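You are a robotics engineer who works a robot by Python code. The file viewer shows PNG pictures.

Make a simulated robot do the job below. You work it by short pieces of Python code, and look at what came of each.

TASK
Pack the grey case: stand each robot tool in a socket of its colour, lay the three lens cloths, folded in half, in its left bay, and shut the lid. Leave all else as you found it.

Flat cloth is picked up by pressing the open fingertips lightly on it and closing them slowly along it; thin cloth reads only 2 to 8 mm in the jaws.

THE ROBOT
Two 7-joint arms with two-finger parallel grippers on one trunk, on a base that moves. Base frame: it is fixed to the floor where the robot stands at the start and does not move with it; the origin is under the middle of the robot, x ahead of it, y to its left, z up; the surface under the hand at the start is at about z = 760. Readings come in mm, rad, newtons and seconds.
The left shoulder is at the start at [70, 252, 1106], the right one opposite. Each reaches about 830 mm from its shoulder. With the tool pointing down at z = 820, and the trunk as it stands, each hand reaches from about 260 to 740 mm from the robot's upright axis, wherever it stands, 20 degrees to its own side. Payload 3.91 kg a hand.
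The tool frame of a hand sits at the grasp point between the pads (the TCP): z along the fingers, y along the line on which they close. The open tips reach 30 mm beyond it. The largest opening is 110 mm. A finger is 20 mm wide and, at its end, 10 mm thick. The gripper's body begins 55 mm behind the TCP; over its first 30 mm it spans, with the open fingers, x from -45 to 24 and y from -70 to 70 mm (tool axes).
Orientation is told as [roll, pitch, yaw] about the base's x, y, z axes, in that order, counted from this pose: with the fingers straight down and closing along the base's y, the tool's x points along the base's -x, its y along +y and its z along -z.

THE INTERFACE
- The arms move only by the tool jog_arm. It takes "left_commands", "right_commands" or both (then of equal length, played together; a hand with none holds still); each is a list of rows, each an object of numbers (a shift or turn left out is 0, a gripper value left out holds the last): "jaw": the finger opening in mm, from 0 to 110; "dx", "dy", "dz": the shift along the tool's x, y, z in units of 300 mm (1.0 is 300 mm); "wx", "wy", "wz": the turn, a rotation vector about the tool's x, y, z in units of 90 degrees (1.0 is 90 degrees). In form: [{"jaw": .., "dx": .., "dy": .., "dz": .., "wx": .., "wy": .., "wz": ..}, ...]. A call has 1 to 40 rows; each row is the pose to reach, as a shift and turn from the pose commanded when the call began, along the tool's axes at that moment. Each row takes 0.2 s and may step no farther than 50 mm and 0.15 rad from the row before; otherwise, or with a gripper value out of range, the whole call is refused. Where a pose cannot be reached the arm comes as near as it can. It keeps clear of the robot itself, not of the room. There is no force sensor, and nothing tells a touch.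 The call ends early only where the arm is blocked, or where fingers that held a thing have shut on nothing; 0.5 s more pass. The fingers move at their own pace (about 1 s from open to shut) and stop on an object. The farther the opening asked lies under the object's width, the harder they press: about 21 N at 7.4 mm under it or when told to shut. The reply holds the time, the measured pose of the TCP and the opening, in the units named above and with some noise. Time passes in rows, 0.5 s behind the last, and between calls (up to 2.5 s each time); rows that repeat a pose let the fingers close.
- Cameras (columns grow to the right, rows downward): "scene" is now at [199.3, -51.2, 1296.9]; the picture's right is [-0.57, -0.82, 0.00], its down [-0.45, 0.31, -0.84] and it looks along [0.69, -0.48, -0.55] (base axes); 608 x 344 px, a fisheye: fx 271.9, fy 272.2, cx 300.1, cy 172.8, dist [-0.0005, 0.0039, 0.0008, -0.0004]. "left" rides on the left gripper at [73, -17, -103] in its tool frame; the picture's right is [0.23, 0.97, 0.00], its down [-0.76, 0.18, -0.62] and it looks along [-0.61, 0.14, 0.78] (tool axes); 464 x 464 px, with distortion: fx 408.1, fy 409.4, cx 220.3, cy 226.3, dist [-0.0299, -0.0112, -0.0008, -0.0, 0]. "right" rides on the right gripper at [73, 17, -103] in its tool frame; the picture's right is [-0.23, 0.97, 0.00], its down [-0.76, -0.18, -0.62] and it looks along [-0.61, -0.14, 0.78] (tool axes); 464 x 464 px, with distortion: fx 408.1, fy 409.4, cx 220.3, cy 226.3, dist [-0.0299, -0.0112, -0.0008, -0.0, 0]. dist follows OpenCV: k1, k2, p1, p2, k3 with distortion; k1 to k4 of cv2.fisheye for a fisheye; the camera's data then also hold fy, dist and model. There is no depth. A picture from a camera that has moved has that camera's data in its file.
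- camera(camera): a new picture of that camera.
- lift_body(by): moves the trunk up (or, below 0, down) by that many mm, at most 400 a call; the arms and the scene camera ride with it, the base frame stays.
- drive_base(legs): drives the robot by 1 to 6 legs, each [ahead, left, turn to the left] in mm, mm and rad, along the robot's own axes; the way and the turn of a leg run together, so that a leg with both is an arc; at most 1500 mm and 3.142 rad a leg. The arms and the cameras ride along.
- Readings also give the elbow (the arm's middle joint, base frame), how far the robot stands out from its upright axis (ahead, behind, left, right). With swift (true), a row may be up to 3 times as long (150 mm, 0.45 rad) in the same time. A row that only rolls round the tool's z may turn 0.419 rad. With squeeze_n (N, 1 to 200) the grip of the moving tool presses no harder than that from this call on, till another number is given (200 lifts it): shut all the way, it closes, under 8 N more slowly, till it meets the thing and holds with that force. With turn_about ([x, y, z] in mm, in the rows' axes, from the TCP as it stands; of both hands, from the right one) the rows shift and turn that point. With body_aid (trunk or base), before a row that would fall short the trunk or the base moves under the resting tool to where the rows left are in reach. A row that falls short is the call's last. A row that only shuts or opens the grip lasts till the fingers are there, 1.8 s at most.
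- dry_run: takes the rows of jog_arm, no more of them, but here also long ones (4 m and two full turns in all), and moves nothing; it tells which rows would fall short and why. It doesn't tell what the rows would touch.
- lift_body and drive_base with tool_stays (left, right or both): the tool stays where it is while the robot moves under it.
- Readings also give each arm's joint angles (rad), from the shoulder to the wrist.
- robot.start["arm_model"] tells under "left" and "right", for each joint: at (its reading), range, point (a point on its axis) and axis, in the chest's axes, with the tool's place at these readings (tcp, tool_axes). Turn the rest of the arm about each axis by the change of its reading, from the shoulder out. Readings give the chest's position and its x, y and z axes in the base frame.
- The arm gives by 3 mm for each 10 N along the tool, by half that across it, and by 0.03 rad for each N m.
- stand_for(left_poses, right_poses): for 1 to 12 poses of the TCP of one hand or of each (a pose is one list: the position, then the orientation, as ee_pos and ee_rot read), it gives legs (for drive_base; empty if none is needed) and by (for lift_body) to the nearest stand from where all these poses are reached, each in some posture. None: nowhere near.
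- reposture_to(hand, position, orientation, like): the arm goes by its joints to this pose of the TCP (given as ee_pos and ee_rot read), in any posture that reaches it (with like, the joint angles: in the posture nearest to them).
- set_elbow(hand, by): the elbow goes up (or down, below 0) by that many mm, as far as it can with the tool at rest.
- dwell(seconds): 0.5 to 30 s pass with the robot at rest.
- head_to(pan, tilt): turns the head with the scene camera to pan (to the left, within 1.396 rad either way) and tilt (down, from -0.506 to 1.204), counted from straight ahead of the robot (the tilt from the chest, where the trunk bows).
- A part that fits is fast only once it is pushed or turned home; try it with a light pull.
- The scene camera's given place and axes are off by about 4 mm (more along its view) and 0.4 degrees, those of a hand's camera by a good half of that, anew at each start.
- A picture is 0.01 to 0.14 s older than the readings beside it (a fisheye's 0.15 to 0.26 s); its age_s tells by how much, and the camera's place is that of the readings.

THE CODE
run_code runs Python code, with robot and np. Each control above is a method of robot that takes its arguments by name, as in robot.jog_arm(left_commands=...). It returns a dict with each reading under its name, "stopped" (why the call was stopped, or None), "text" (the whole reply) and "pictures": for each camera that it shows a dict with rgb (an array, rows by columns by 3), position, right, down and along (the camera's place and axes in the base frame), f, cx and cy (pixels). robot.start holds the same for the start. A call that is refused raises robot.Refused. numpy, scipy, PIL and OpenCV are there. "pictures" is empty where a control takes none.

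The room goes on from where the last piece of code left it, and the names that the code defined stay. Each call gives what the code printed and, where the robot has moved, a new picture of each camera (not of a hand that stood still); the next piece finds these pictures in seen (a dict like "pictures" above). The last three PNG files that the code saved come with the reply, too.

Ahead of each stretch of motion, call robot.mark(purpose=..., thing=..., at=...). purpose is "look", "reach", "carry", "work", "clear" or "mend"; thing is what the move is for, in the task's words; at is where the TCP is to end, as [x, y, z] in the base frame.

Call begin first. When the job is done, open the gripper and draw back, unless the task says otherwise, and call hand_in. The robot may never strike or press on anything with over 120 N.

Request:
begin()

```text
The code runs in /workdir/runs/start0.
t: 0.0
left_ee_pos: [433.0, -32.6, 1176.0]
left_ee_rot: [0.005, -0.009, 0.003]
left_opening: 110.0
left_joint angles: [2.651, 0.094, -1.497, 1.396, -1.033, 1.78, -1.759]
left_elbow: [349.9, 254.2, 1288.0]
right_ee_pos: [280.7, -411.1, 1151.4]
right_ee_rot: [0.0, -0.01, -0.004]
right_opening: 110.0
right_joint angles: [1.058, 2.115, -0.012, 2.171, 2.292, -1.733, 0.51]
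right_elbow: [5.8, -536.9, 1268.9]
trunk travel left (down, up): [-371.0, 143.0]
robot x, y, heading: [-1.3, 1.9, -0.002]
stands out: [480.0, 300.0, 320.0, 620.0]
chest position: [52.6, 0.2, 1116.4]
chest axes: [[0.8722, 0.0, -0.4892], [0.0, 1.0, 0.0], [0.4892, 0.0, 0.8722]]
head pan, tilt: [-0.606, 0.581]
at 0 s; pictures: scene, right, left
```

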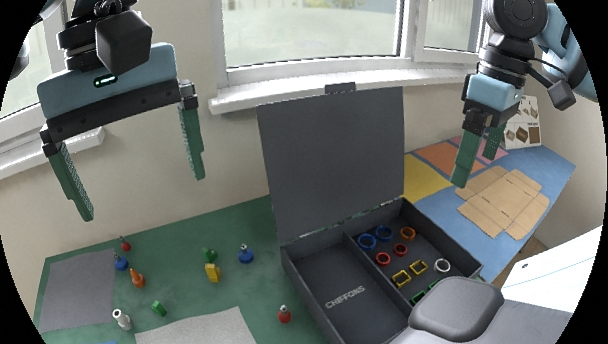

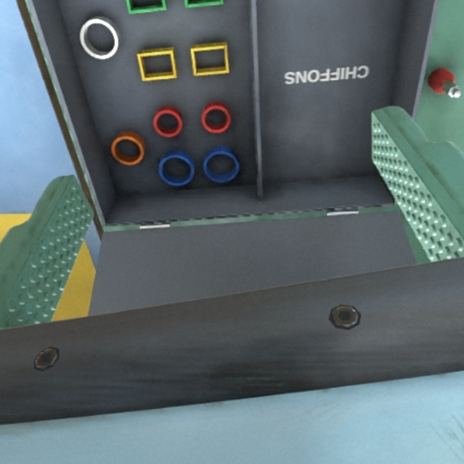

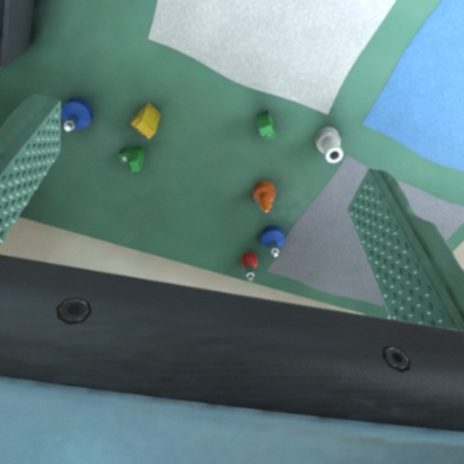

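```python
import numpy as np, cv2, json
from PIL import Image
print(robot.start.keys())
for k,v in robot.start.items():
    if k not in ('pictures','text'): print(k, v)
for k,p in robot.start['pictures'].items():
    print(k, {a:(b if a!='rgb' else b.shape) for a,b in p.items()})
def save(img,name,s=2,crop=None):
    if crop is not None:
        x0,y0,x1,y1=crop; img=img[y0:y1,x0:x1]
    Image.fromarray(cv2.resize(img,None,fx=s,fy=s,interpolation=cv2.INTER_CUBIC)).save(name)
P=robot.start['pictures']
save(P['scene']['rgb'],'a.png',3)
save(P['left']['rgb'],'b.png',2.5)
save(P['right']['rgb'],'c.png',2.5)
print([m for m in dir(robot) if not m.startswith('_')])
```

```text
dict_keys(['stopped', 'text', 't', 'left_ee_pos', 'left_ee_rot', 'left_opening', 'left_joint angles', 'left_elbow', 'right_ee_pos', 'right_ee_rot', 'right_opening', 'right_joint angles', 'right_elbow', 'trunk travel left (down, up)', 'robot x, y, heading', 'stands out', 'chest position', 'chest axes', 'head pan, tilt', 'pictures', 'arm_model'])
stopped None
t 0.0
left_ee_pos [433.0, -32.6, 1176.0]
left_ee_rot [0.005, -0.009, 0.003]
left_opening 110.0
left_joint angles [2.651, 0.094, -1.497, 1.396, -1.033, 1.78, -1.759]
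left_elbow [349.9, 254.2, 1288.0]
right_ee_pos [280.7, -411.1, 1151.4]
right_ee_rot [0.0, -0.01, -0.004]
right_opening 110.0
right_joint angles [1.058, 2.115, -0.012, 2.171, 2.292, -1.733, 0.51]
right_elbow [5.8, -536.9, 1268.9]
trunk travel left (down, up) [-371.0, 143.0]
robot x, y, heading [-1.3, 1.9, -0.002]
stands out [480.0, 300.0, 320.0, 620.0]
chest position [52.6, 0.2, 1116.4]
chest axes [[0.8722, 0.0, -0.4892], [0.0, 1.0, 0.0], [0.4892, 0.0, 0.8722]]
head pan, tilt [-0.606, 0.581]
arm_model {'left': {'at': [2.65046, 0.0946, -1.49732, 1.39644, -1.03411, 1.77971, -1.75912], 'range': [[-1.15192, 2.96706], [-0.40143, 2.56563], [-2.56563, 2.56563], [0.03491, 2.51327], [-2.86234, 2.86234], [-2.00713, 2.00713], [-3.00197, 3.00197]], 'point': [[20.0, 182.0, 0.0], [20.0, 252.0, 0.0], [66.9, 261.4, 87.6], [175.7, 253.7, 295.7], [195.7, 167.1, 347.4], [208.5, -33.7, 403.4], [235.8, -33.4, 355.6]], 'axis': [[0.0, -1.0, 0.0], [-0.8818, 0.0, 0.4717], [-0.4696, -0.0945, -0.8778], [0.8827, -0.0731, -0.4643], [-0.0614, 0.9614, -0.2682], [0.8518, 0.1905, 0.488], [-0.4962, -0.0053, 0.8682]], 'slides': [False, False, False, False, False, False, False], 'tcp': [302.8, -32.7, 238.4], 'tool_axes': [[-0.8682, -0.0034, -0.4962], [-0.0056, 1.0, 0.0029], [0.4962, 0.0053, -0.8682]]}, 'right': {'at': [1.05697, 2.11586, -0.01204, 2.17189, 2.29144, -1.73259, 0.50981], 'range': [[-1.15192, 2.96706], [-0.40143, 2.56563], [-2.56563, 2.56563], [0.03491, 2.51327], [-2.86234, 2.86234], [-2.00713, 2.00713], [-3.00197, 3.00197]], 'point': [[20.0, -182.0, 0.0], [20.0, -252.0, 0.0], [-25.1, -337.4, 25.4], [-115.3, -536.8, 110.8], [-52.3, -511.0, 187.8], [87.3, -411.0, 306.8], [114.7, -411.0, 259.1]], 'axis': [[0.0, -1.0, 0.0], [-0.4915, 0.0, -0.8709], [-0.4516, -0.8551, 0.2549], [-0.7387, 0.5185, 0.4307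], [0.6681, 0.4785, 0.5698], [0.4204, -0.8746, 0.2416], [0.4983, 0.0, -0.867]], 'slides': [False, False, False, False, False, False, False], 'tcp': [182.0, -411.0, 142.1], 'tool_axes': [[-0.867, 0.0036, -0.4983], [0.0031, 1.0, 0.0018], [0.4983, 0.0, -0.867]]}}
scene {'position': array([ 199.3,  -51.2, 1296.9]), 'right': array([-0.5698, -0.8218,  0.    ]), 'down': array([-0.4513,  0.3129, -0.8357]), 'along': array([ 0.6868, -0.4762, -0.5491]), 'f': 271.9, 'cx': 300.1, 'cy': 172.8, 'fy': 272.2, 'dist': array([-0.0005,  0.0039,  0.0008, -0.0004]), 'model': 'fisheye', 'age_s': 0.247, 'rgb': (344, 608, 3)}
right {'position': array([ 204.9, -393.4, 1253.4]), 'right': array([0.2295, 0.9733, 0.0021]), 'down': array([ 0.7545, -0.1792,  0.6315]), 'along': array([ 0.615 , -0.1433, -0.7755]), 'f': 408.1, 'cx': 220.3, 'cy': 226.3, 'fy': 409.4, 'dist': array([-0.0299, -0.0112, -0.0008, -0.    ,  0.    ]), 'model': 'radial', 'age_s': 0.11, 'rgb': (464, 464, 3)}
left {'position': array([ 360. ,  -50.2, 1277.4]), 'right': array([-0.2314,  0.9729,  0.0029]), 'down': array([0.7555, 0.178 , 0.6305]), 'along': array([ 0.6128,  0.1481, -0.7763]), 'f': 408.1, 'cx': 220.3, 'cy': 226.3, 'fy': 409.4, 'dist': array([-0.0299, -0.0112, -0.0008, -0.    ,  0.    ]), 'model': 'radial', 'age_s': 0.104, 'rgb': (464, 464, 3)}
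['Refused', 'start']
at 0 s; pictures: a.png, b.png, c.png
```

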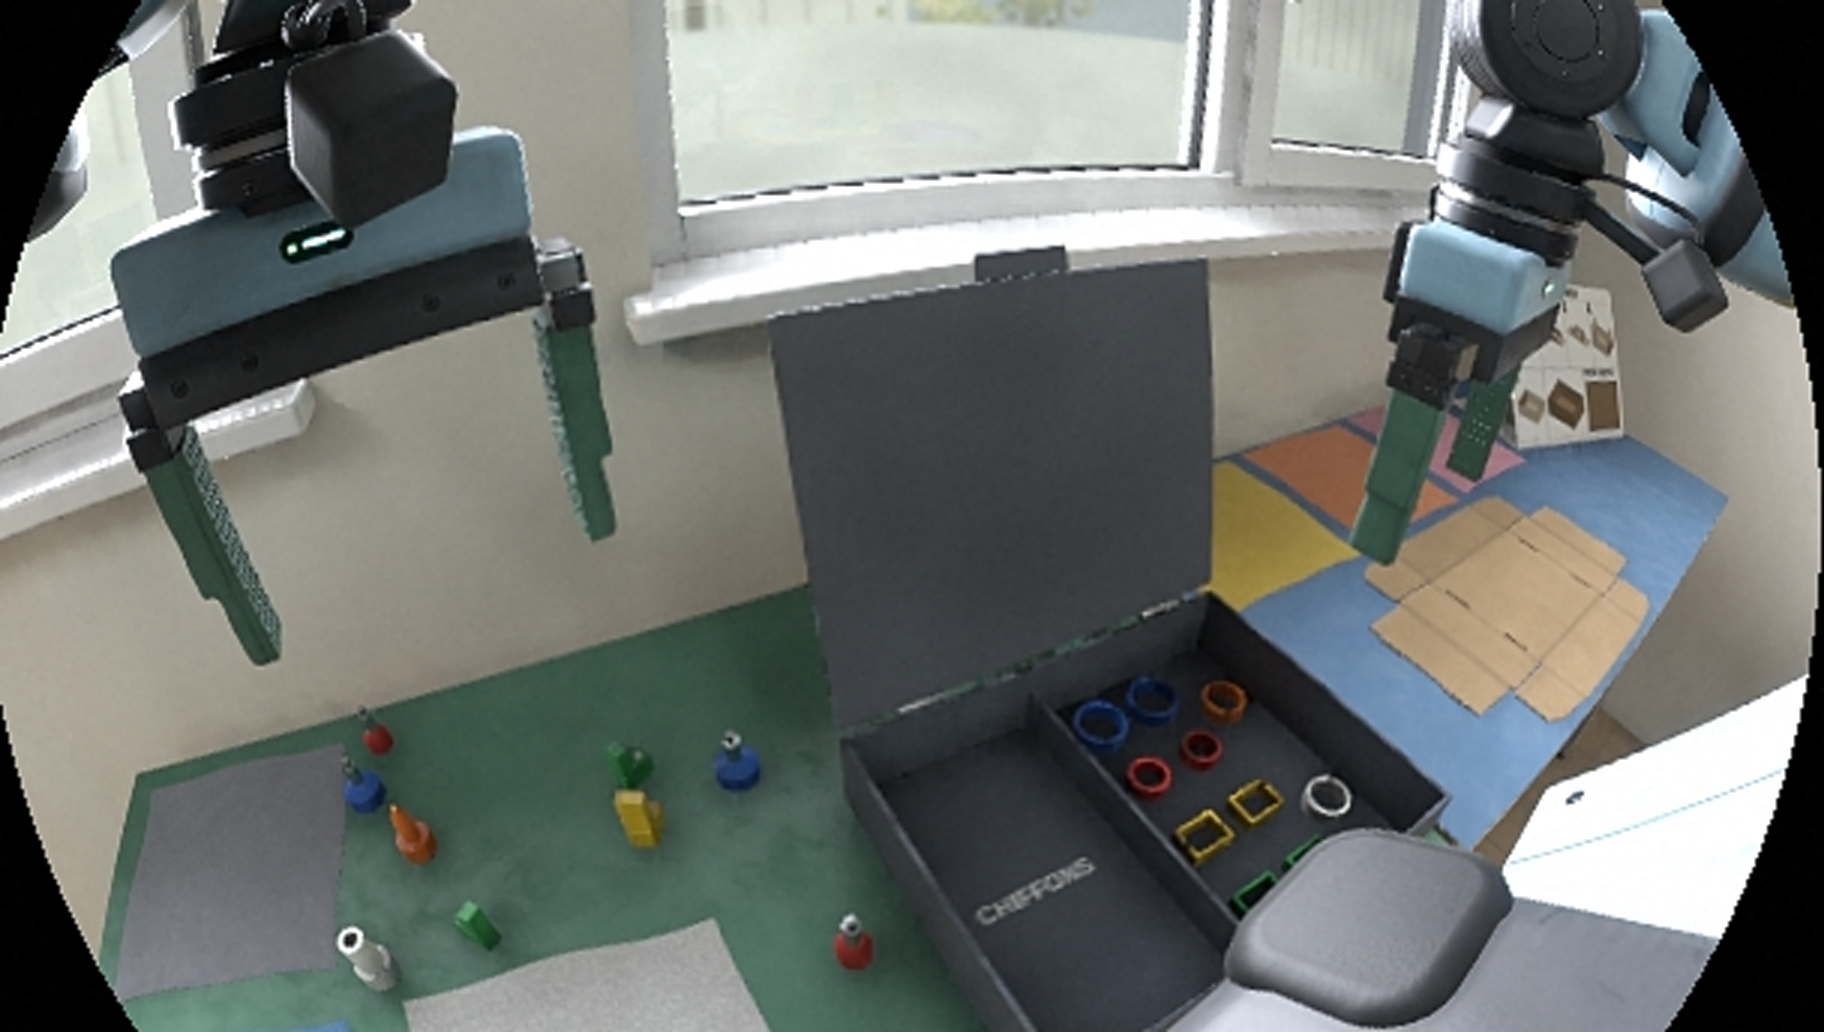

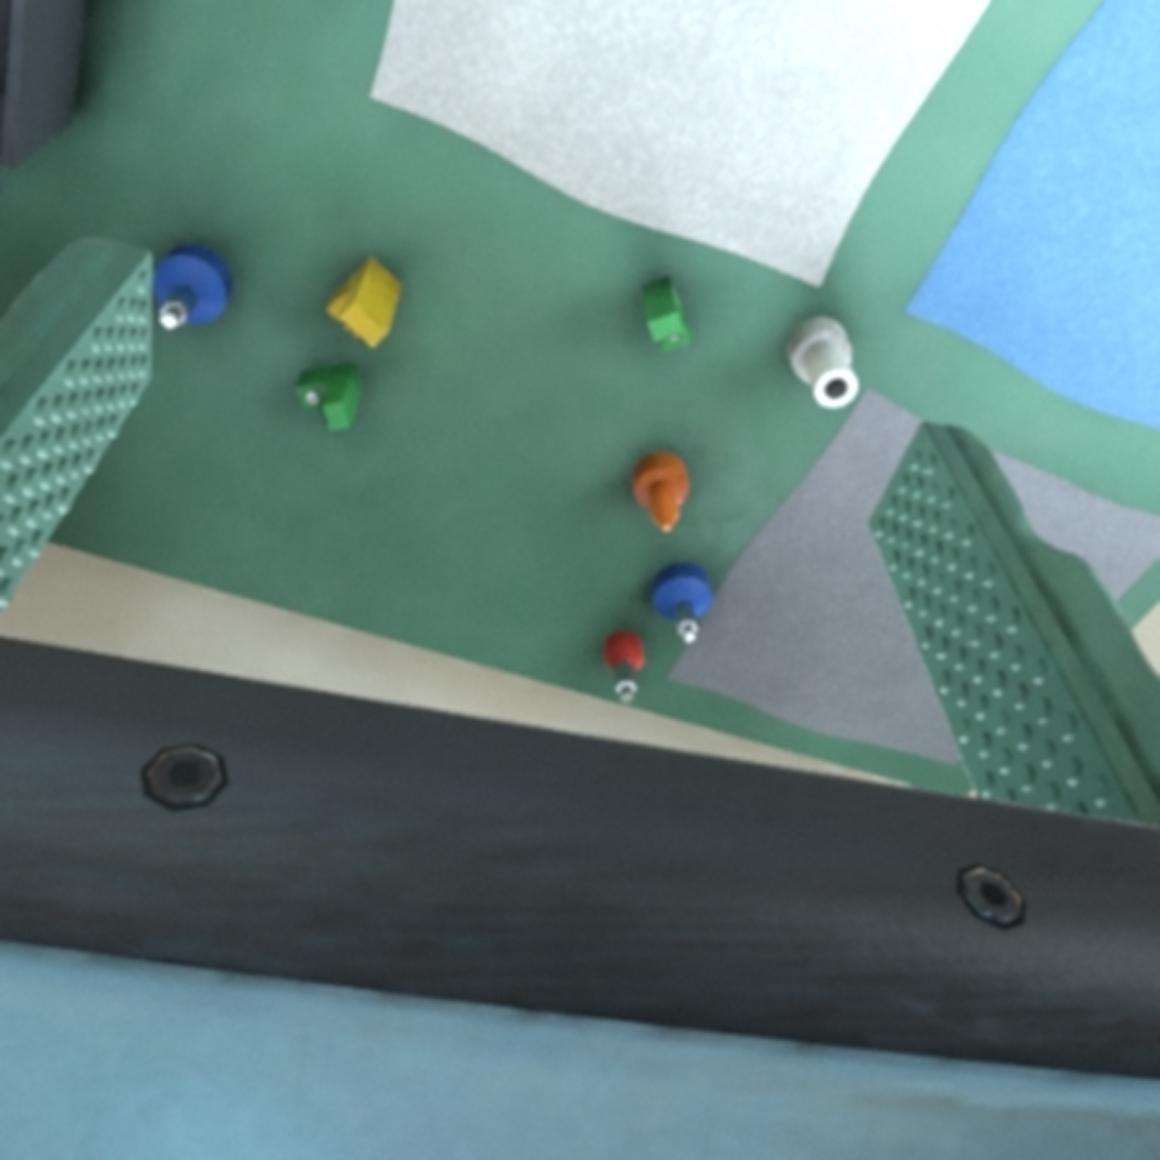

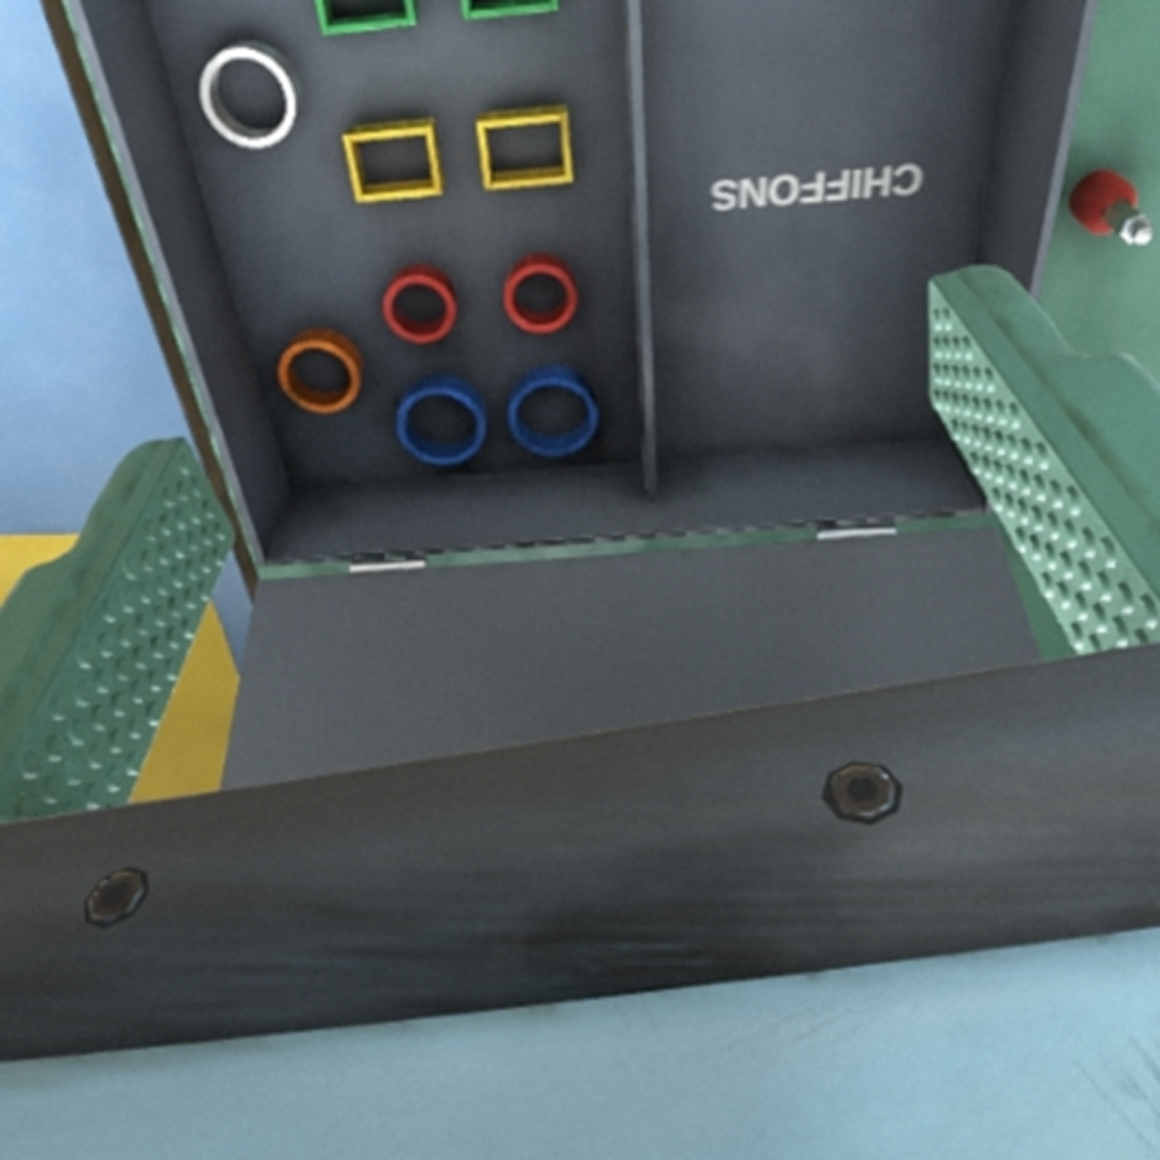

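```python
pics={}
pics['s0']=P['scene']; pics['l0']=P['left']; pics['r0']=P['right']
robot.mark(purpose="look", thing="robot tools and lens cloths on the table", at=[433,-33,1176])
r=robot.head_to(pan=0.0, tilt=0.85)
print(r['text'])
p=r['pictures'].get('scene') or robot.camera(camera='scene')['pictures']['scene']
pics['s1']=p
save(p['rgb'],'a.png',3)
```

```text
t: 1.4
left_ee_pos: [433.0, -32.6, 1176.0]
left_ee_rot: [0.005, -0.009, 0.003]
left_opening: 110.0
left_joint angles: [2.651, 0.094, -1.497, 1.396, -1.033, 1.78, -1.759]
left_elbow: [349.9, 254.2, 1288.0]
right_ee_pos: [280.7, -411.1, 1151.4]
right_ee_rot: [0.0, -0.01, -0.004]
right_opening: 110.0
right_joint angles: [1.058, 2.115, -0.012, 2.171, 2.292, -1.733, 0.51]
right_elbow: [5.8, -536.9, 1268.9]
trunk travel left (down, up): [-371.0, 143.0]
robot x, y, heading: [-1.3, 1.9, -0.002]
stands out: [480.0, 300.0, 320.0, 620.0]
chest position: [52.6, 0.2, 1116.4]
chest axes: [[0.8722, 0.0, -0.4892], [0.0, 1.0, 0.0], [0.4892, 0.0, 0.8722]]
head pan, tilt: [0.0, 0.85]
at 1 s; pictures: scene, a.png
```

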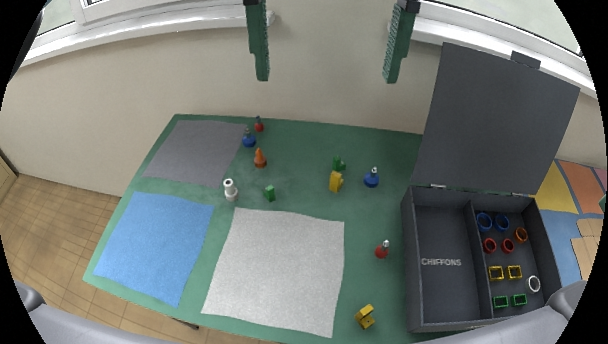

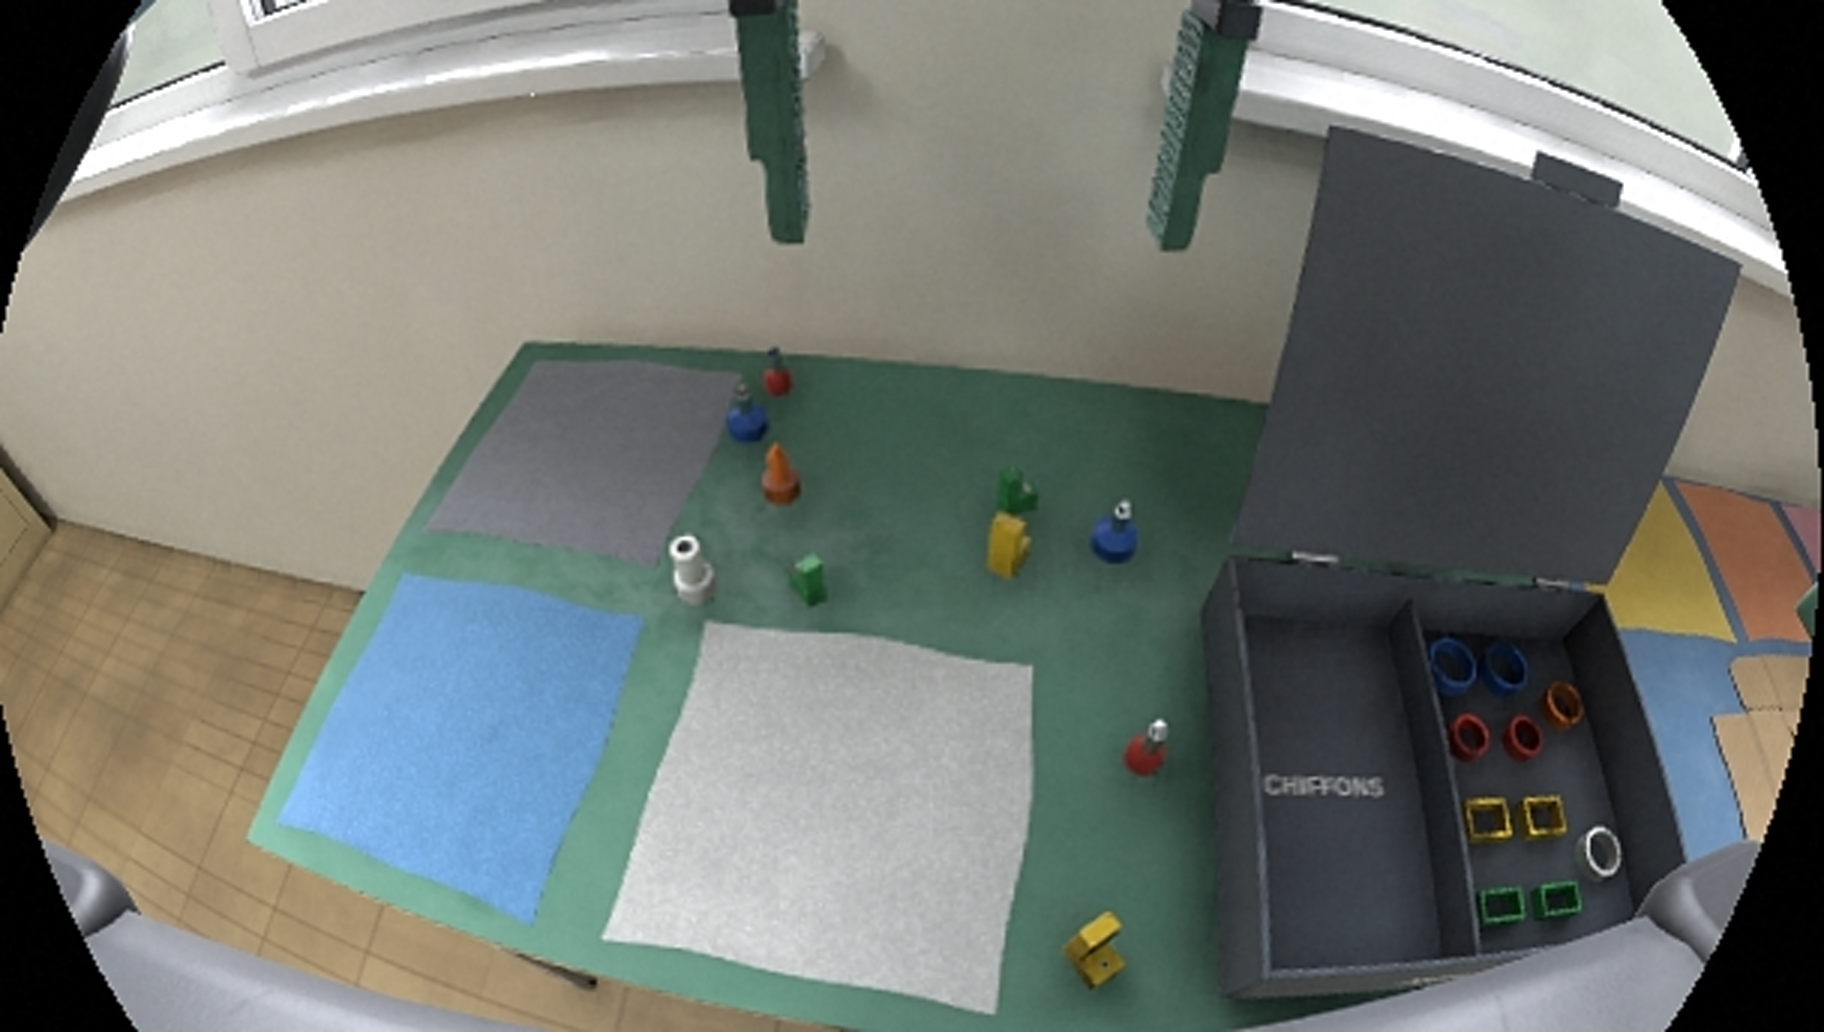

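```python
from scipy.spatial.transform import Rotation as Rot
from scipy.optimize import least_squares
def Kof(p): return np.array([[p['f'],0,p['cx']],[0,p['fy'],p['cy']],[0,0,1.]])
def Rc(p):
    R=np.stack([p['right'],p['down'],p['along']],1)
    u,s,vt=np.linalg.svd(R); return u@vt
def ray(p,uv):
    pt=np.array(uv,float).reshape(-1,1,2)
    if p['model']=='fisheye':
        x=(pt[:,0,0]-p['cx'])/p['f']; y=(pt[:,0,1]-p['cy'])/p['fy']
        td=np.hypot(x,y); th=td.copy(); k=p['dist']
        for i in range(10):
            th=td/(1+k[0]*th**2+k[1]*th**4+k[2]*th**6+k[3]*th**8)
        s=np.sin(th)/np.maximum(td,1e-9)
        d=np.stack([x*s,y*s,np.cos(th)],1)
    else:
        n=cv2.undistortPoints(pt,Kof(p),np.array(p['dist'],float)).reshape(-1,2)
        d=np.c_[n,np.ones(len(n))]; d/=np.linalg.norm(d,axis=1)[:,None]
    d=d@Rc(p).T
    return d[0] if np.ndim(uv)==1 else d
def onz(p,uv,z):
    d=ray(p,uv); o=np.array(p['position'])
    if d.ndim==1: return o+d*(z-o[2])/d[2]
    return o+d*((z-o[2])/d[:,2])[:,None]
def proj(p,X):
    X=np.array(X,float); one=X.ndim==1; X=X.reshape(-1,3)
    c=(X-p['position'])@Rc(p); k=p['dist']
    if p['model']=='fisheye':
        r=np.hypot(c[:,0],c[:,1]); th=np.arctan2(r,c[:,2])
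        td=th*(1+k[0]*th**2+k[1]*th**4+k[2]*th**6+k[3]*th**8)
        x=c[:,0]/np.maximum(r,1e-9)*td; y=c[:,1]/np.maximum(r,1e-9)*td
    else:
        z=np.maximum(c[:,2],1e-3)
        a=c[:,0]/z; b=c[:,1]/z; r2=np.minimum(a*a+b*b,2.0)
        g=1+k[0]*r2+k[1]*r2*r2+k[4]*r2**3
        x=a*g+2*k[2]*a*b+k[3]*(r2+2*a*a); y=b*g+k[2]*(r2+2*b*b)+2*k[3]*a*b
    o=np.stack([p['f']*x+p['cx'],p['fy']*y+p['cy']],1)
    return o[0] if one else o
def tri(obs):
    A=np.zeros((3,3)); b=np.zeros(3)
    for p,uv in obs:
        d=ray(p,uv); M=np.eye(3)-np.outer(d,d); A+=M; b+=M@p['position']
    X=np.linalg.solve(A,b)
    return X,[np.round(proj(p,X)-np.array(uv),1) for p,uv in obs]
def ortho(p,z,x0,x1,y0,y1,s=2,grid=50):
    # top view: up = +x, left = +y
    xs=np.arange(x1,x0,-1/s); ys=np.arange(y1,y0,-1/s)
    XX,YY=np.meshgrid(xs,ys,indexing='ij')
    uv=proj(p,np.stack([XX.ravel(),YY.ravel(),np.full(XX.size,z)],1)).astype(np.float32)
    im=cv2.remap(p['rgb'],uv[:,0].reshape(XX.shape),uv[:,1].reshape(XX.shape),cv2.INTER_CUBIC)
    im=np.ascontiguousarray(im)
    if grid:
        ov=im.copy()
        for x in range(int(np.ceil(x0/grid))*grid,int(x1)+1,grid):
            r_=int(round((x1-x)*s)); cv2.line(ov,(0,r_),(im.shape[1],r_),(255,255,0),1)
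        for y in range(int(np.ceil(y0/grid))*grid,int(y1)+1,grid):
            c_=int(round((y1-y)*s)); cv2.line(ov,(c_,0),(c_,im.shape[0]),(255,255,0),1)
        im=cv2.addWeighted(im,0.7,ov,0.3,0)
        for x in range(int(np.ceil(x0/grid))*grid,int(x1)+1,grid):
            cv2.putText(im,str(x),(2,int(round((x1-x)*s))-2),0,0.4,(255,255,0),1)
        for y in range(int(np.ceil(y0/grid))*grid,int(y1)+1,grid):
            cv2.putText(im,str(y),(int(round((y1-y)*s))+2,12),0,0.4,(255,255,0),1)
    return im
def sv(im,name): Image.fromarray(im).save(name)
np.set_printoptions(precision=1,suppress=True,linewidth=160)
def U(x,y,s): return ((x+.5)/s-.5,(y+.5)/s-.5)
s0,s1,l0,r0=pics['s0'],pics['s1'],pics['l0'],pics['r0']
print({a:b for a,b in s1.items() if a!='rgb'})
for n,a,b in [('white FR',(1032,666),(372,96)),('white FL',(706,622),(820,287)),('blue FR',(643,618),(906,312)),('grey FR',(742,374),(670,680)),('grey NR',(657,565),(868,390)),
  ('white top',(685,546),(835,387)),('blue2 top',(1123,510),(173,314)),('orange top',(778,443),(667,527)),('red1 top',(773,352),(626,690))]:
    print(n,tri([(s1,U(*a,3)),(l0,U(*b,2.5))]))
sv(ortho(s1,760,150,800,-700,550,1.4),'a.png')
```

```text
{'position': array([ 204.3,    0.1, 1274. ]), 'right': array([ 0., -1.,  0.]), 'down': array([-0.8, -0. , -0.7]), 'along': array([ 0.7,  0. , -0.8]), 'f': 271.9, 'cx': 300.1, 'cy': 172.8, 'fy': 272.2, 'dist': array([-0.,  0.,  0., -0.]), 'model': 'fisheye', 'age_s': 0.245}
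white FR (array([505.6, -97.7, 768.9]), [array([1.5, 0.3]), array([2.7, 1.4])])
white FL (array([550.3, 148.7, 757. ]), [array([1.2, 0.6]), array([1.9, 1.4])])
blue FR (array([553. , 201.1, 756.2]), [array([1.2, 0.7]), array([1.9, 1.4])])
grey FR (array([863.5, 163.4, 749.1]), [array([0.9, 0.5]), array([1.3, 1.1])])
grey NR (array([598. , 195.6, 766.9]), [array([1.1, 0.6]), array([1.7, 1.3])])
white top (array([579.4, 157.6, 813.3]), [array([1.7, 0.9]), array([2.7, 2. ])])
blue2 top (array([ 611.1, -173.3,  820.6]), [array([1.6, 0.2]), array([3.1, 1.2])])
orange top (array([676.8,  95.8, 825.6]), [array([1.5, 0.8]), array([2.3, 1.7])])
red1 top (array([835. , 120.2, 797.2]), [array([1.5, 0.9]), array([2.4, 1.9])])
at 1 s; pictures: a.png
```

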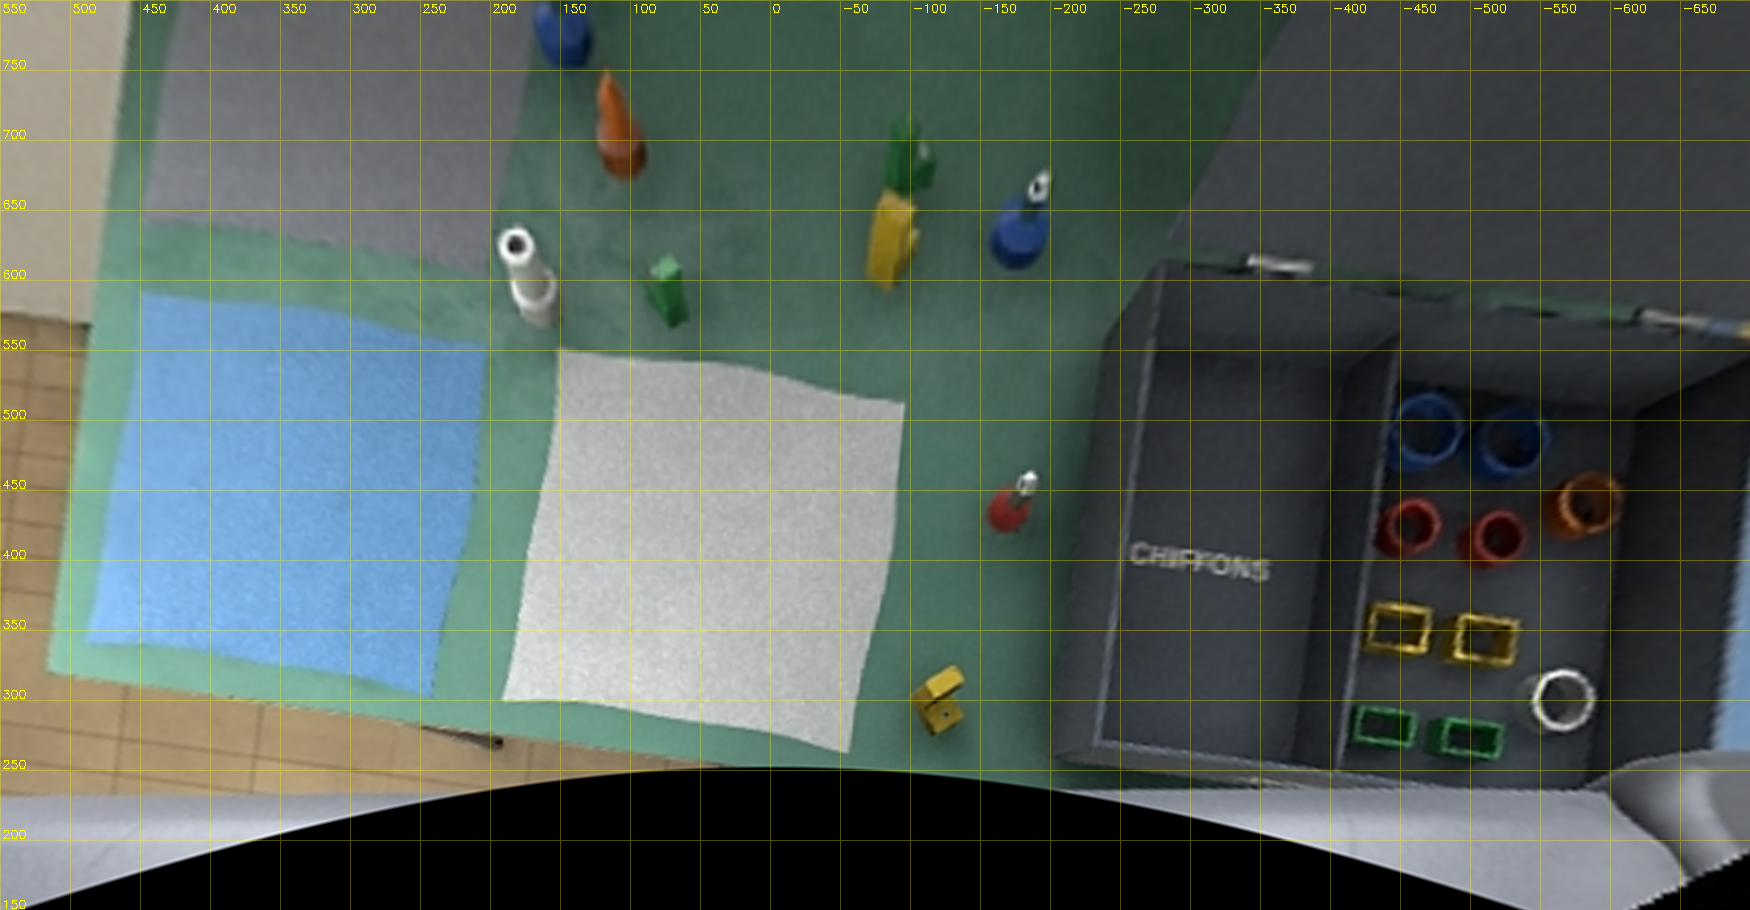

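```python
def shot(cam,n=6):
    ps=[robot.camera(camera=cam)['pictures'][cam] for i in range(n)]
    p=dict(ps[-1]); p['rgb']=np.mean([q['rgb'].astype(float) for q in ps],0).round().astype(np.uint8)
    for k in ('position','right','down','along'): p[k]=np.mean([q[k] for q in ps],0)
    return p
s1=pics['s1']=shot('scene'); l0=pics['l0']=shot('left'); r0=pics['r0']=shot('right')
print(robot.camera(camera='left')['text'])
sv(ortho(l0,760,400,950,-300,400,2),'a.png')
sv(ortho(r0,780,220,620,-650,-150,2.6),'b.png')
save(s1['rgb'],'c.png',7,(210,105,410,235))
```

```text
taken
at 1 s; pictures: a.png, b.png, c.png
```

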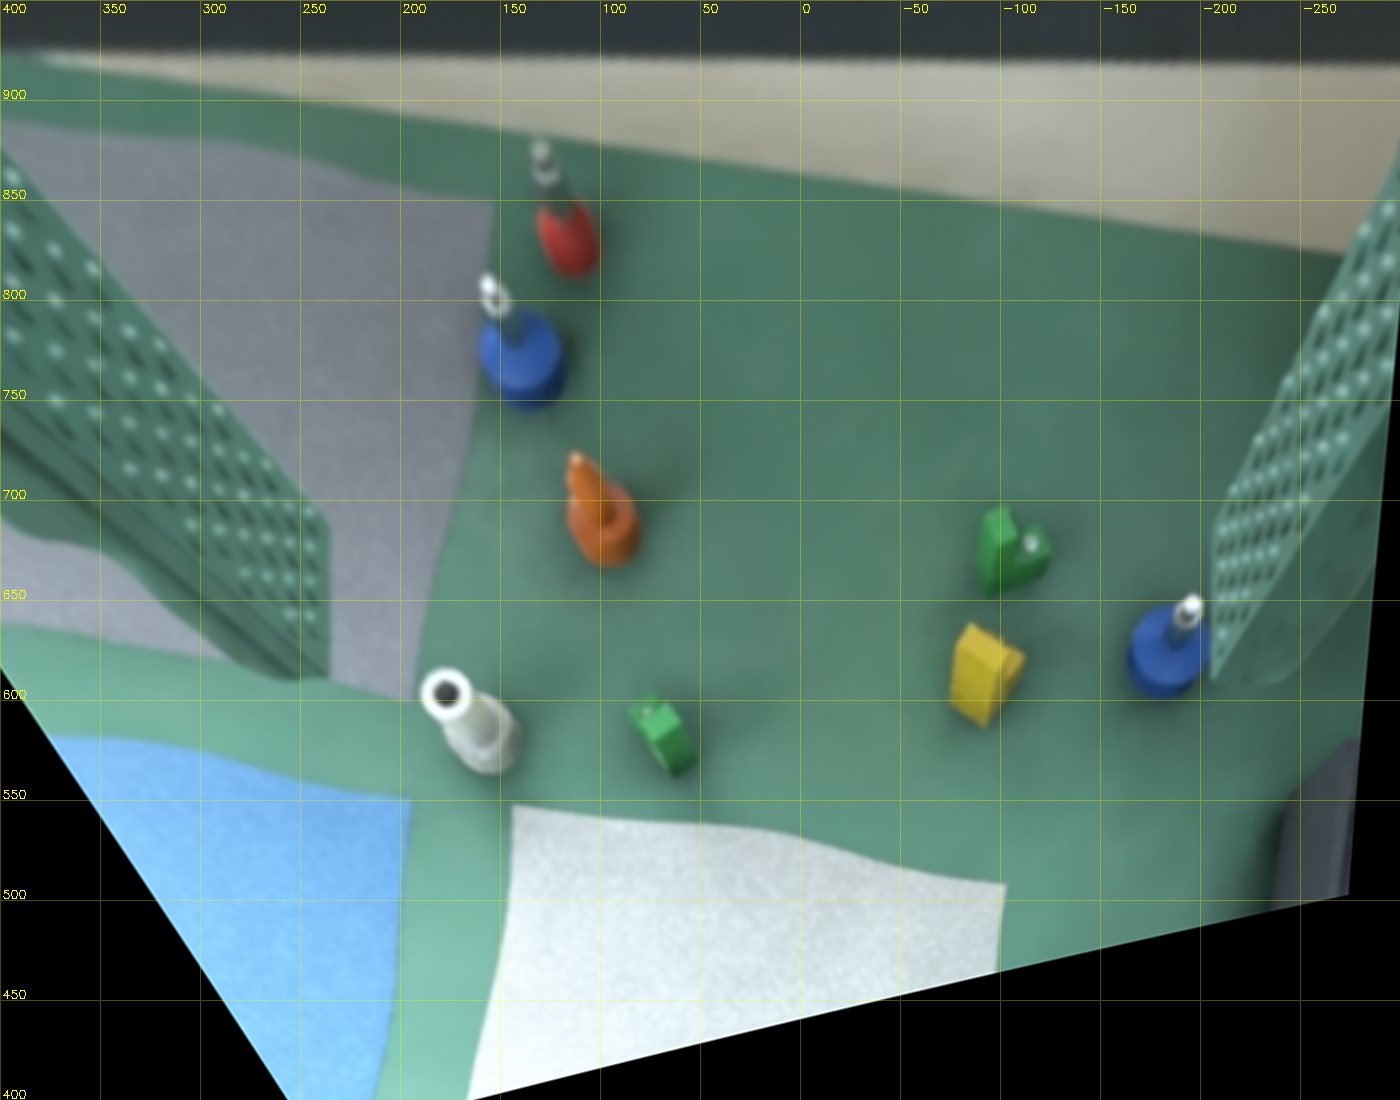

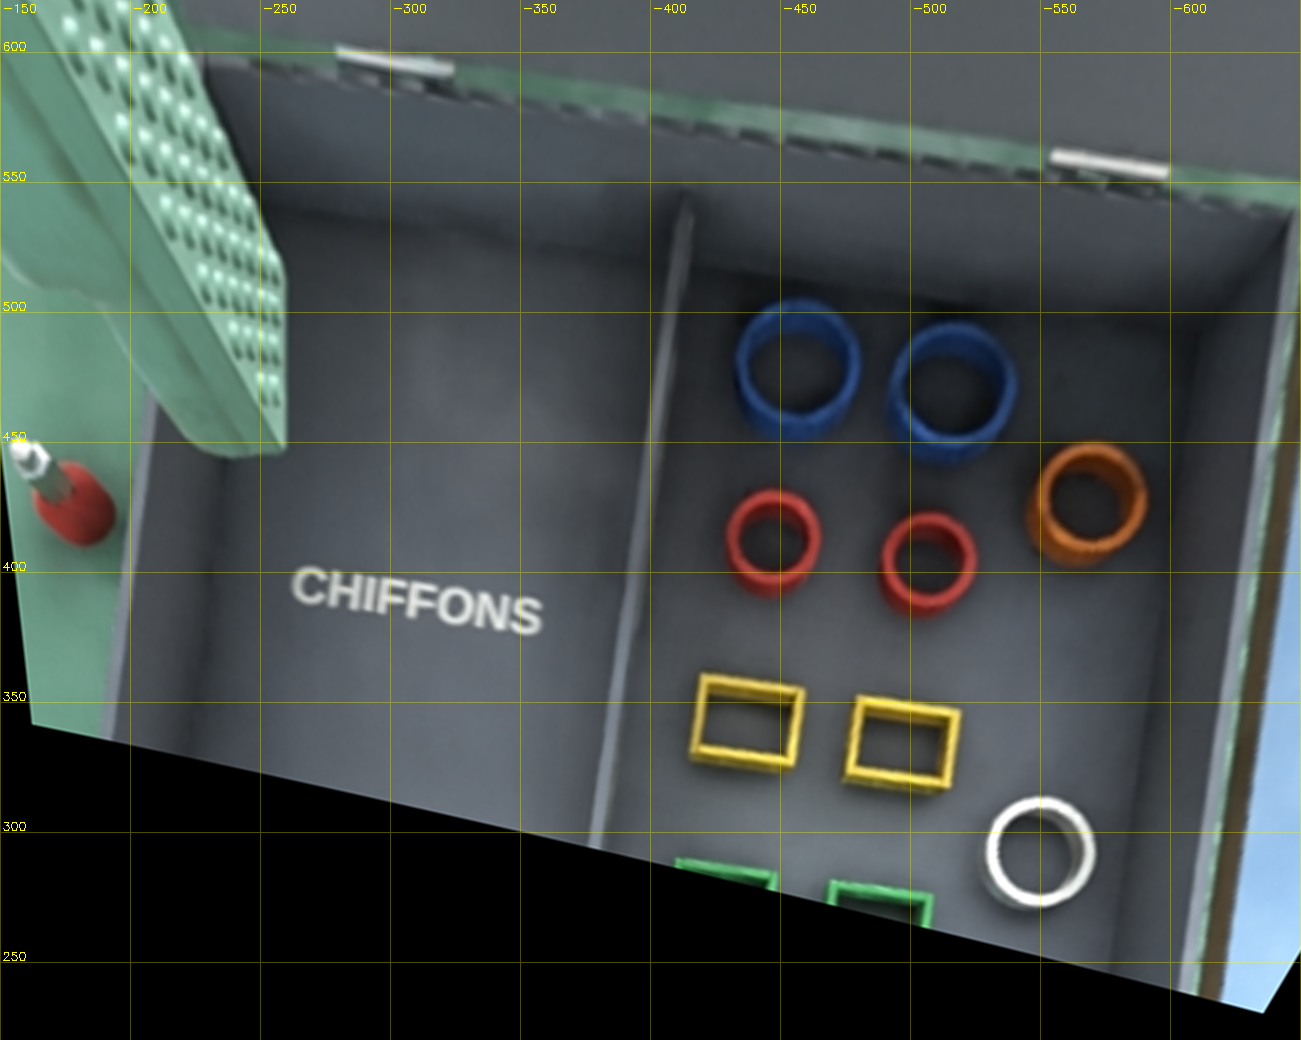

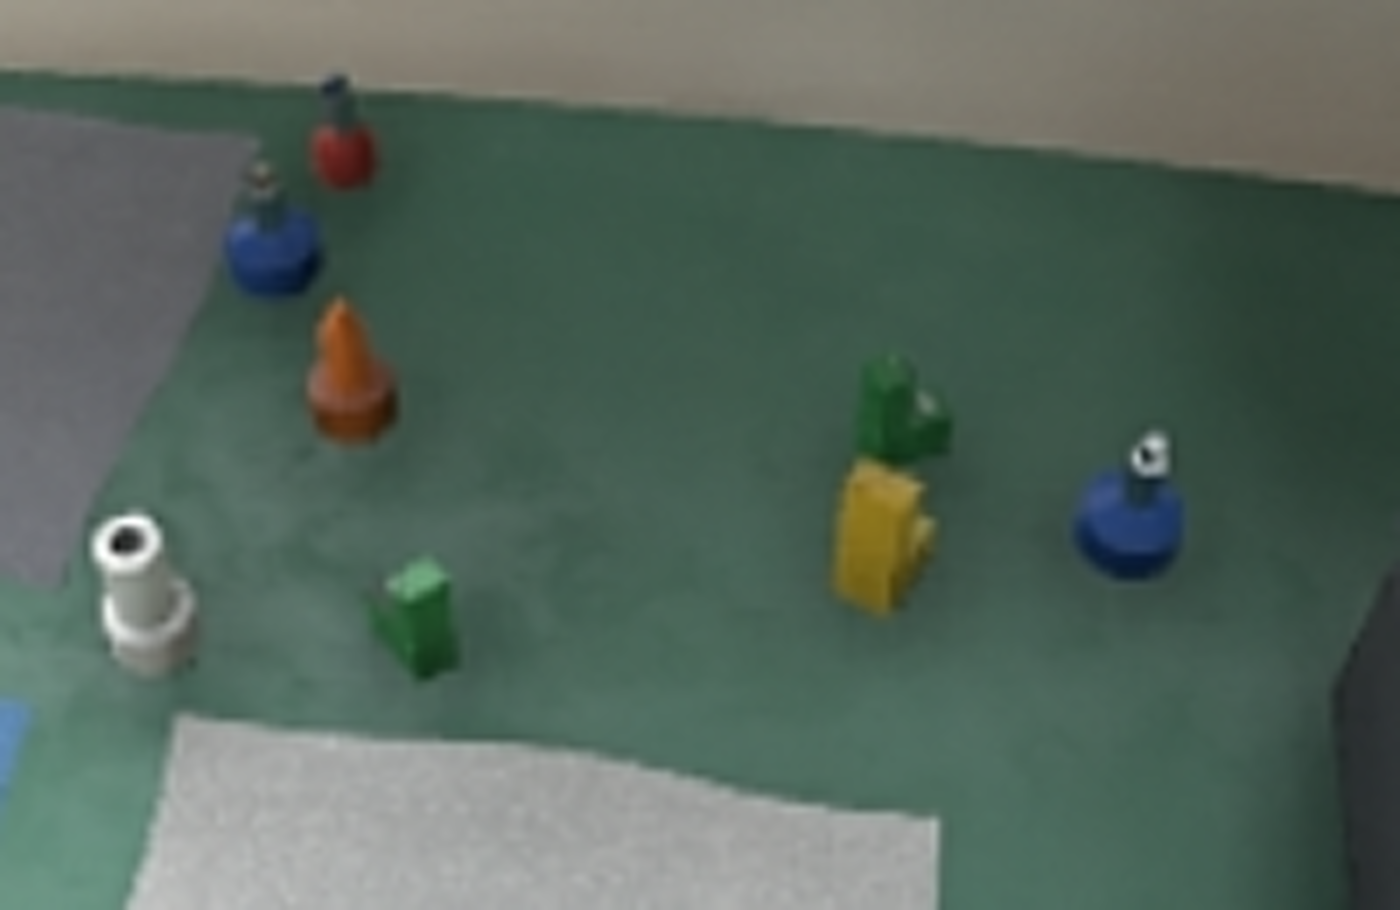

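```python
def T(name,**kw):
    sc={'s0':3,'s1':3,'l0':2.5,'r0':2.5}
    X,e=tri([(pics[k],U(*v,sc[k])) for k,v in kw.items()])
    th=np.radians(-8.1); u=X[0]*np.cos(th)+X[1]*np.sin(th); v=-X[0]*np.sin(th)+X[1]*np.cos(th)
    print(name,X,'uv',round(u),round(v),e); return X
T('rim back right',s0=(1210,594),s1=(1600,593),r0=(262,562))
T('hingeL',s0=(922,703),s1=(1314,557),r0=(857,532))
T('hingeR',s0=(1160,608),s1=(1553,582),r0=(388,566))
T('div back top',s0=(1033,697),s1=(1409,603),r0=(651,492))
T('floor back right',s0=(1197,648),s1=(1563,636),r0=(293,487))
T('white sock',s0=(1328,795),s1=(1602,853),r0=(248,97))
T('orange sock',s0=(1224,697),s1=(1565,704),r0=(319,375))
T('red sock L',s0=(1149,776),s1=(1470,735),r0=(540,298))
T('red sock R',s0=(1202,747),s1=(1524,736),r0=(420,309))
T('blue sock L',s0=(1101,721),s1=(1453,664),r0=(553,416))
T('yel sock L',s0=(1204,833),s1=(1489,818),r0=(526,151))
T('red2 top',s0=(851,924),s1=(1158,729),r0=(1138,231))
T('lid TL',s0=(769,318),s1=(1330,127))
T('lid TR',s0=(1206,258),s1=(1741,266))
T('rim back left',s0=(842,740),s1=(1228,560))
T('sill R left end',s0=(626,300),s1=(1166,72))
T('sill L right end',s0=(308,385),s1=(822,37))
th=np.radians(-8.1)
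def UV(X): 
    X=np.array(X,float); return np.array([X[0]*np.cos(th)+X[1]*np.sin(th),-X[0]*np.sin(th)+X[1]*np.cos(th),X[2]])
def XY(u,v,z): return np.array([u*np.cos(th)-v*np.sin(th),u*np.sin(th)+v*np.cos(th),z])
for n,q,z in [('rim NL',(1268,975),840),('rim FL',(1228,560),840),('floor NL',(1228,993),760),('floor FL',(1203,612),760),('tab FL',(525,342),760),('tab NL',(248,838),760)]:
    X=onz(s1,U(*q,3),z); print(n,X,UV(X))
for poses in ([[820,113,820,0,0,0]],[[820,113,820,0,0,0],[425,-568,820,0,0,-0.14],[290,-550,820,0,0,-0.14],[295,-120,820,0,0,0]],
   [[820,113,820,0,-0.4,0.3],[425,-568,820,0,0,-0.14],[290,-550,820,0,0,-0.14],[295,-120,820,0,0,0]],
   [[683,95,820,0,0,0],[425,-568,820,0,0,-0.14],[290,-550,820,0,0,-0.14],[295,-120,820,0,0,0]]):
    print(robot.stand_for(right_poses=poses)['text'])
```

```text
rim back right [ 509.3 -625.6  825. ] uv 592 -548 [array([-0.6,  1. ]), array([0.9, 0.5]), array([0.1, 2.4])]
hingeL [ 551.7 -312.4  835.9] uv 590 -232 [array([-0.9,  1.2]), array([ 1.2, -0.2]), array([-0.2,  0.9])]
hingeR [ 518.3 -555.5  835.8] uv 591 -477 [array([-0.8,  1.2]), array([1.1, 0. ]), array([-0.1,  1.6])]
div back top [ 529.2 -413.4  800.4] uv 582 -335 [array([-0.6,  1.1]), array([0.9, 0.2]), array([0. , 1.9])]
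floor back right [ 502.5 -616.8  766.4] uv 584 -540 [array([-0.7,  0.6]), array([0.8, 0.9]), array([0.2, 2.2])]
white sock [ 295.9 -551.6  776.1] uv 371 -504 [array([-0.2,  2. ]), array([ 1.3, -0.6]), array([0.6, 2.9])]
orange sock [ 432.9 -571.7  775.8] uv 509 -505 [array([-0.2,  1.8]), array([ 1. , -0.5]), array([0.2, 2.2])]
red sock L [ 417.9 -448.5  774.5] uv 477 -385 [array([-0.6,  1.3]), array([ 1.1, -0. ]), array([0. , 1.8])]
red sock R [ 409.8 -509.   773.8] uv 477 -446 [array([-0.8,  1.4]), array([ 1.3, -0.1]), array([-0. ,  1.7])]
blue sock L [ 484.6 -457.5  776.6] uv 544 -385 [array([-0.4,  2. ]), array([ 1.2, -0.7]), array([-0. ,  1.8])]
yel sock L [ 346.3 -437.4  778.1] uv 405 -384 [array([-0.3,  1.6]), array([ 1.1, -0.2]), array([0.2, 2.4])]
red2 top [ 434.9 -171.7  802.7] uv 455 -109 [array([-1.1,  1.5]), array([ 1.5, -0.1]), array([-0.3,  1.6])]
lid TL [ 686.2 -278.8 1113.2] uv 719 -179 [array([0.2, 0.3]), array([-0.1, -0.4])]
lid TR [ 623.6 -691.  1115.9] uv 715 -596 [array([0.4, 0.7]), array([-0.1, -0.9])]
rim back left [ 607.1 -273.7  766.4] uv 640 -185 [array([0.4, 0.7]), array([-0.1, -0.8])]
sill R left end [1040.7 -275.  1035.8] uv 1069 -126 [array([0.6, 1.7]), array([-0.2, -1.8])]
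sill L right end [1037.6   78.9 1052.3] uv 1016 224 [array([-0.3, -0.4]), array([0.2, 0.4])]
rim NL [ 258.8 -197.5  840. ] [ 284.1 -159.1  840. ]
rim FL [ 546.5 -233.7  840. ] [ 574.  -154.3  840. ]
floor NL [ 261.1 -204.5  760. ] [ 287.4 -165.7  760. ]
floor FL [ 557.  -240.9  760. ] [ 585.4 -160.   760. ]
tab FL [929.1 437.6 760. ] [858.2 564.2 760. ]
tab NL [322.  514.1 760. ] [246.4 554.3 760. ]
legs: [[150.0, 150.0, 0.0], [0.0, 0.0, 0.524]]
by: 0.0
legs: None
by: None
legs: None
by: None
legs: [[-150.0, -75.0, 0.0], [0.0, 0.0, 1.047]]
by: -300.0
at 1 s; pictures: scene
```

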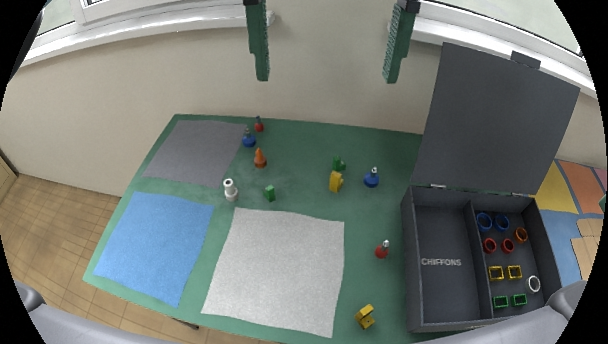

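```python
eu=XY(1,0,0); ev=XY(0,1,0); ez=np.array([0,0,1.])
def onplane(p,uv,n,c):
    d=ray(p,uv); o=np.array(p['position']); return o+d*(c-n@o)/(n@d)
for n,p,q,v in [('lidTL',s1,(1330,127),-160),('lidTL',s0,(769,318),-160),('lidTR',s1,(1741,266),-548),('lidTR',s0,(1206,258),-548),('rimFL',s1,(1228,560),-160),('rimNL',s1,(1268,975),-160),('lidBL',s1,(1232,547),-160),('lidBR',s1,(1607,585),-548)]:
    print(n,UV(onplane(p,U(*q,3),ev,v)))
for n,p,q in [('sillR end top front',s1,(1166,72)),('sillR end top front',s0,(626,300)),('sillL end',s1,(822,37)),('sillL end bot',s1,(812,72)),('sillL end',s0,(308,385))]:
    print(n,[UV(onplane(p,U(*q,3),eu,u)) for u in (820,860,900)])
# wall foot
for q in [(52,521),(362,592)]: print('wall foot',UV(onz(s1,U(*q,3),0)))
print('leg foot',UV(onz(s1,U(592,985,3),0)))
AM=robot.start['arm_model']
def fk(side,q):
    m=AM[side]; R=np.eye(3); t=np.zeros(3); pts=[]; axs=[]
    for i in range(7):
        a=np.array(m['axis'][i]); a=a/np.linalg.norm(a); pnt=np.array(m['point'][i])
        pts.append(R@pnt+t); axs.append(R@a)
        Ri=Rot.from_rotvec(a*(q[i]-m['at'][i])).as_matrix()
        t=R@(pnt-Ri@pnt)+t; R=R@Ri
    return R@np.array(m['tcp'])+t, R@np.array(m['tool_axes']).T, np.array(pts), np.array(axs)
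R0=np.diag([-1.,1,-1])
def Rof(rpy): return Rot.from_euler('xyz',rpy).as_matrix()@R0
def rpyof(R): return Rot.from_matrix(R@R0).as_euler('xyz')
st=robot.start
C=np.array(st['chest axes']).T; cp=np.array(st['chest position'])
for s in ('left','right'):
    X,R,pts,_=fk(s,st[s+'_joint angles']); print(C@X+cp,np.round(rpyof(C@R),3).tolist(),pts@C.T+cp)
save(s1['rgb'],'a.png',6,(380,30,608,344))
```

```text
lidTL [ 669.7 -160.  1127.7]
lidTL [ 656.3 -160.  1136.1]
lidTR [ 673.4 -548.  1126.6]
lidTR [ 673.6 -548.  1132.6]
rimFL [ 585.5 -160.   826.6]
rimNL [ 284.5 -160.   837.9]
lidBL [ 588.7 -160.   837.8]
lidBR [ 596.2 -548.   834.1]
sillR end top front [array([ 820. ,  -82.3, 1099.9]), array([ 860. ,  -89.5, 1088.6]), array([ 900. ,  -96.7, 1077.4])]
sillR end top front [array([ 820. ,  -95. , 1115.3]), array([ 860. ,  -99.7, 1103.5]), array([ 900. , -104.4, 1091.7])]
sillL end [array([ 820. ,  177.7, 1106.8]), array([ 860. ,  187.3, 1096. ]), array([ 900. ,  197. , 1085.2])]
sillL end bot [array([ 820. ,  187. , 1077.3]), array([ 860. ,  197.2, 1064.6]), array([ 900. ,  207.5, 1051.9])]
sillL end [array([ 820. ,  164.1, 1110.3]), array([ 860. ,  176.2, 1098.2]), array([ 900. ,  188.4, 1086. ])]
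wall foot [ 898.3 3014.2    0. ]
wall foot [ 923.5 1354.4    0. ]
leg foot [291.1 526.1   0. ]
[ 433.   -32.7 1176.5] [0.005, -0.007, 0.003] [[  70.   182.2 1106.6]
 [  70.   252.2 1106.6]
 [ 153.8  261.5 1160.1]
 [ 350.4  253.7 1288.5]
 [ 393.1  167.1 1323.9]
 [ 431.6  -33.7 1366.5]
 [ 432.   -33.4 1311.5]]
[ 280.9 -410.8 1151.6] [0.001, -0.011, -0.004] [[  70.  -181.8 1106.6]
 [  70.  -251.8 1106.6]
 [  43.1 -337.2 1150.7]
 [   6.2 -536.7 1269.2]
 [  98.8 -511.  1305.7]
 [ 278.7 -411.1 1341.6]
 [ 279.3 -411.  1286.6]]
at 1 s; pictures: a.png
```

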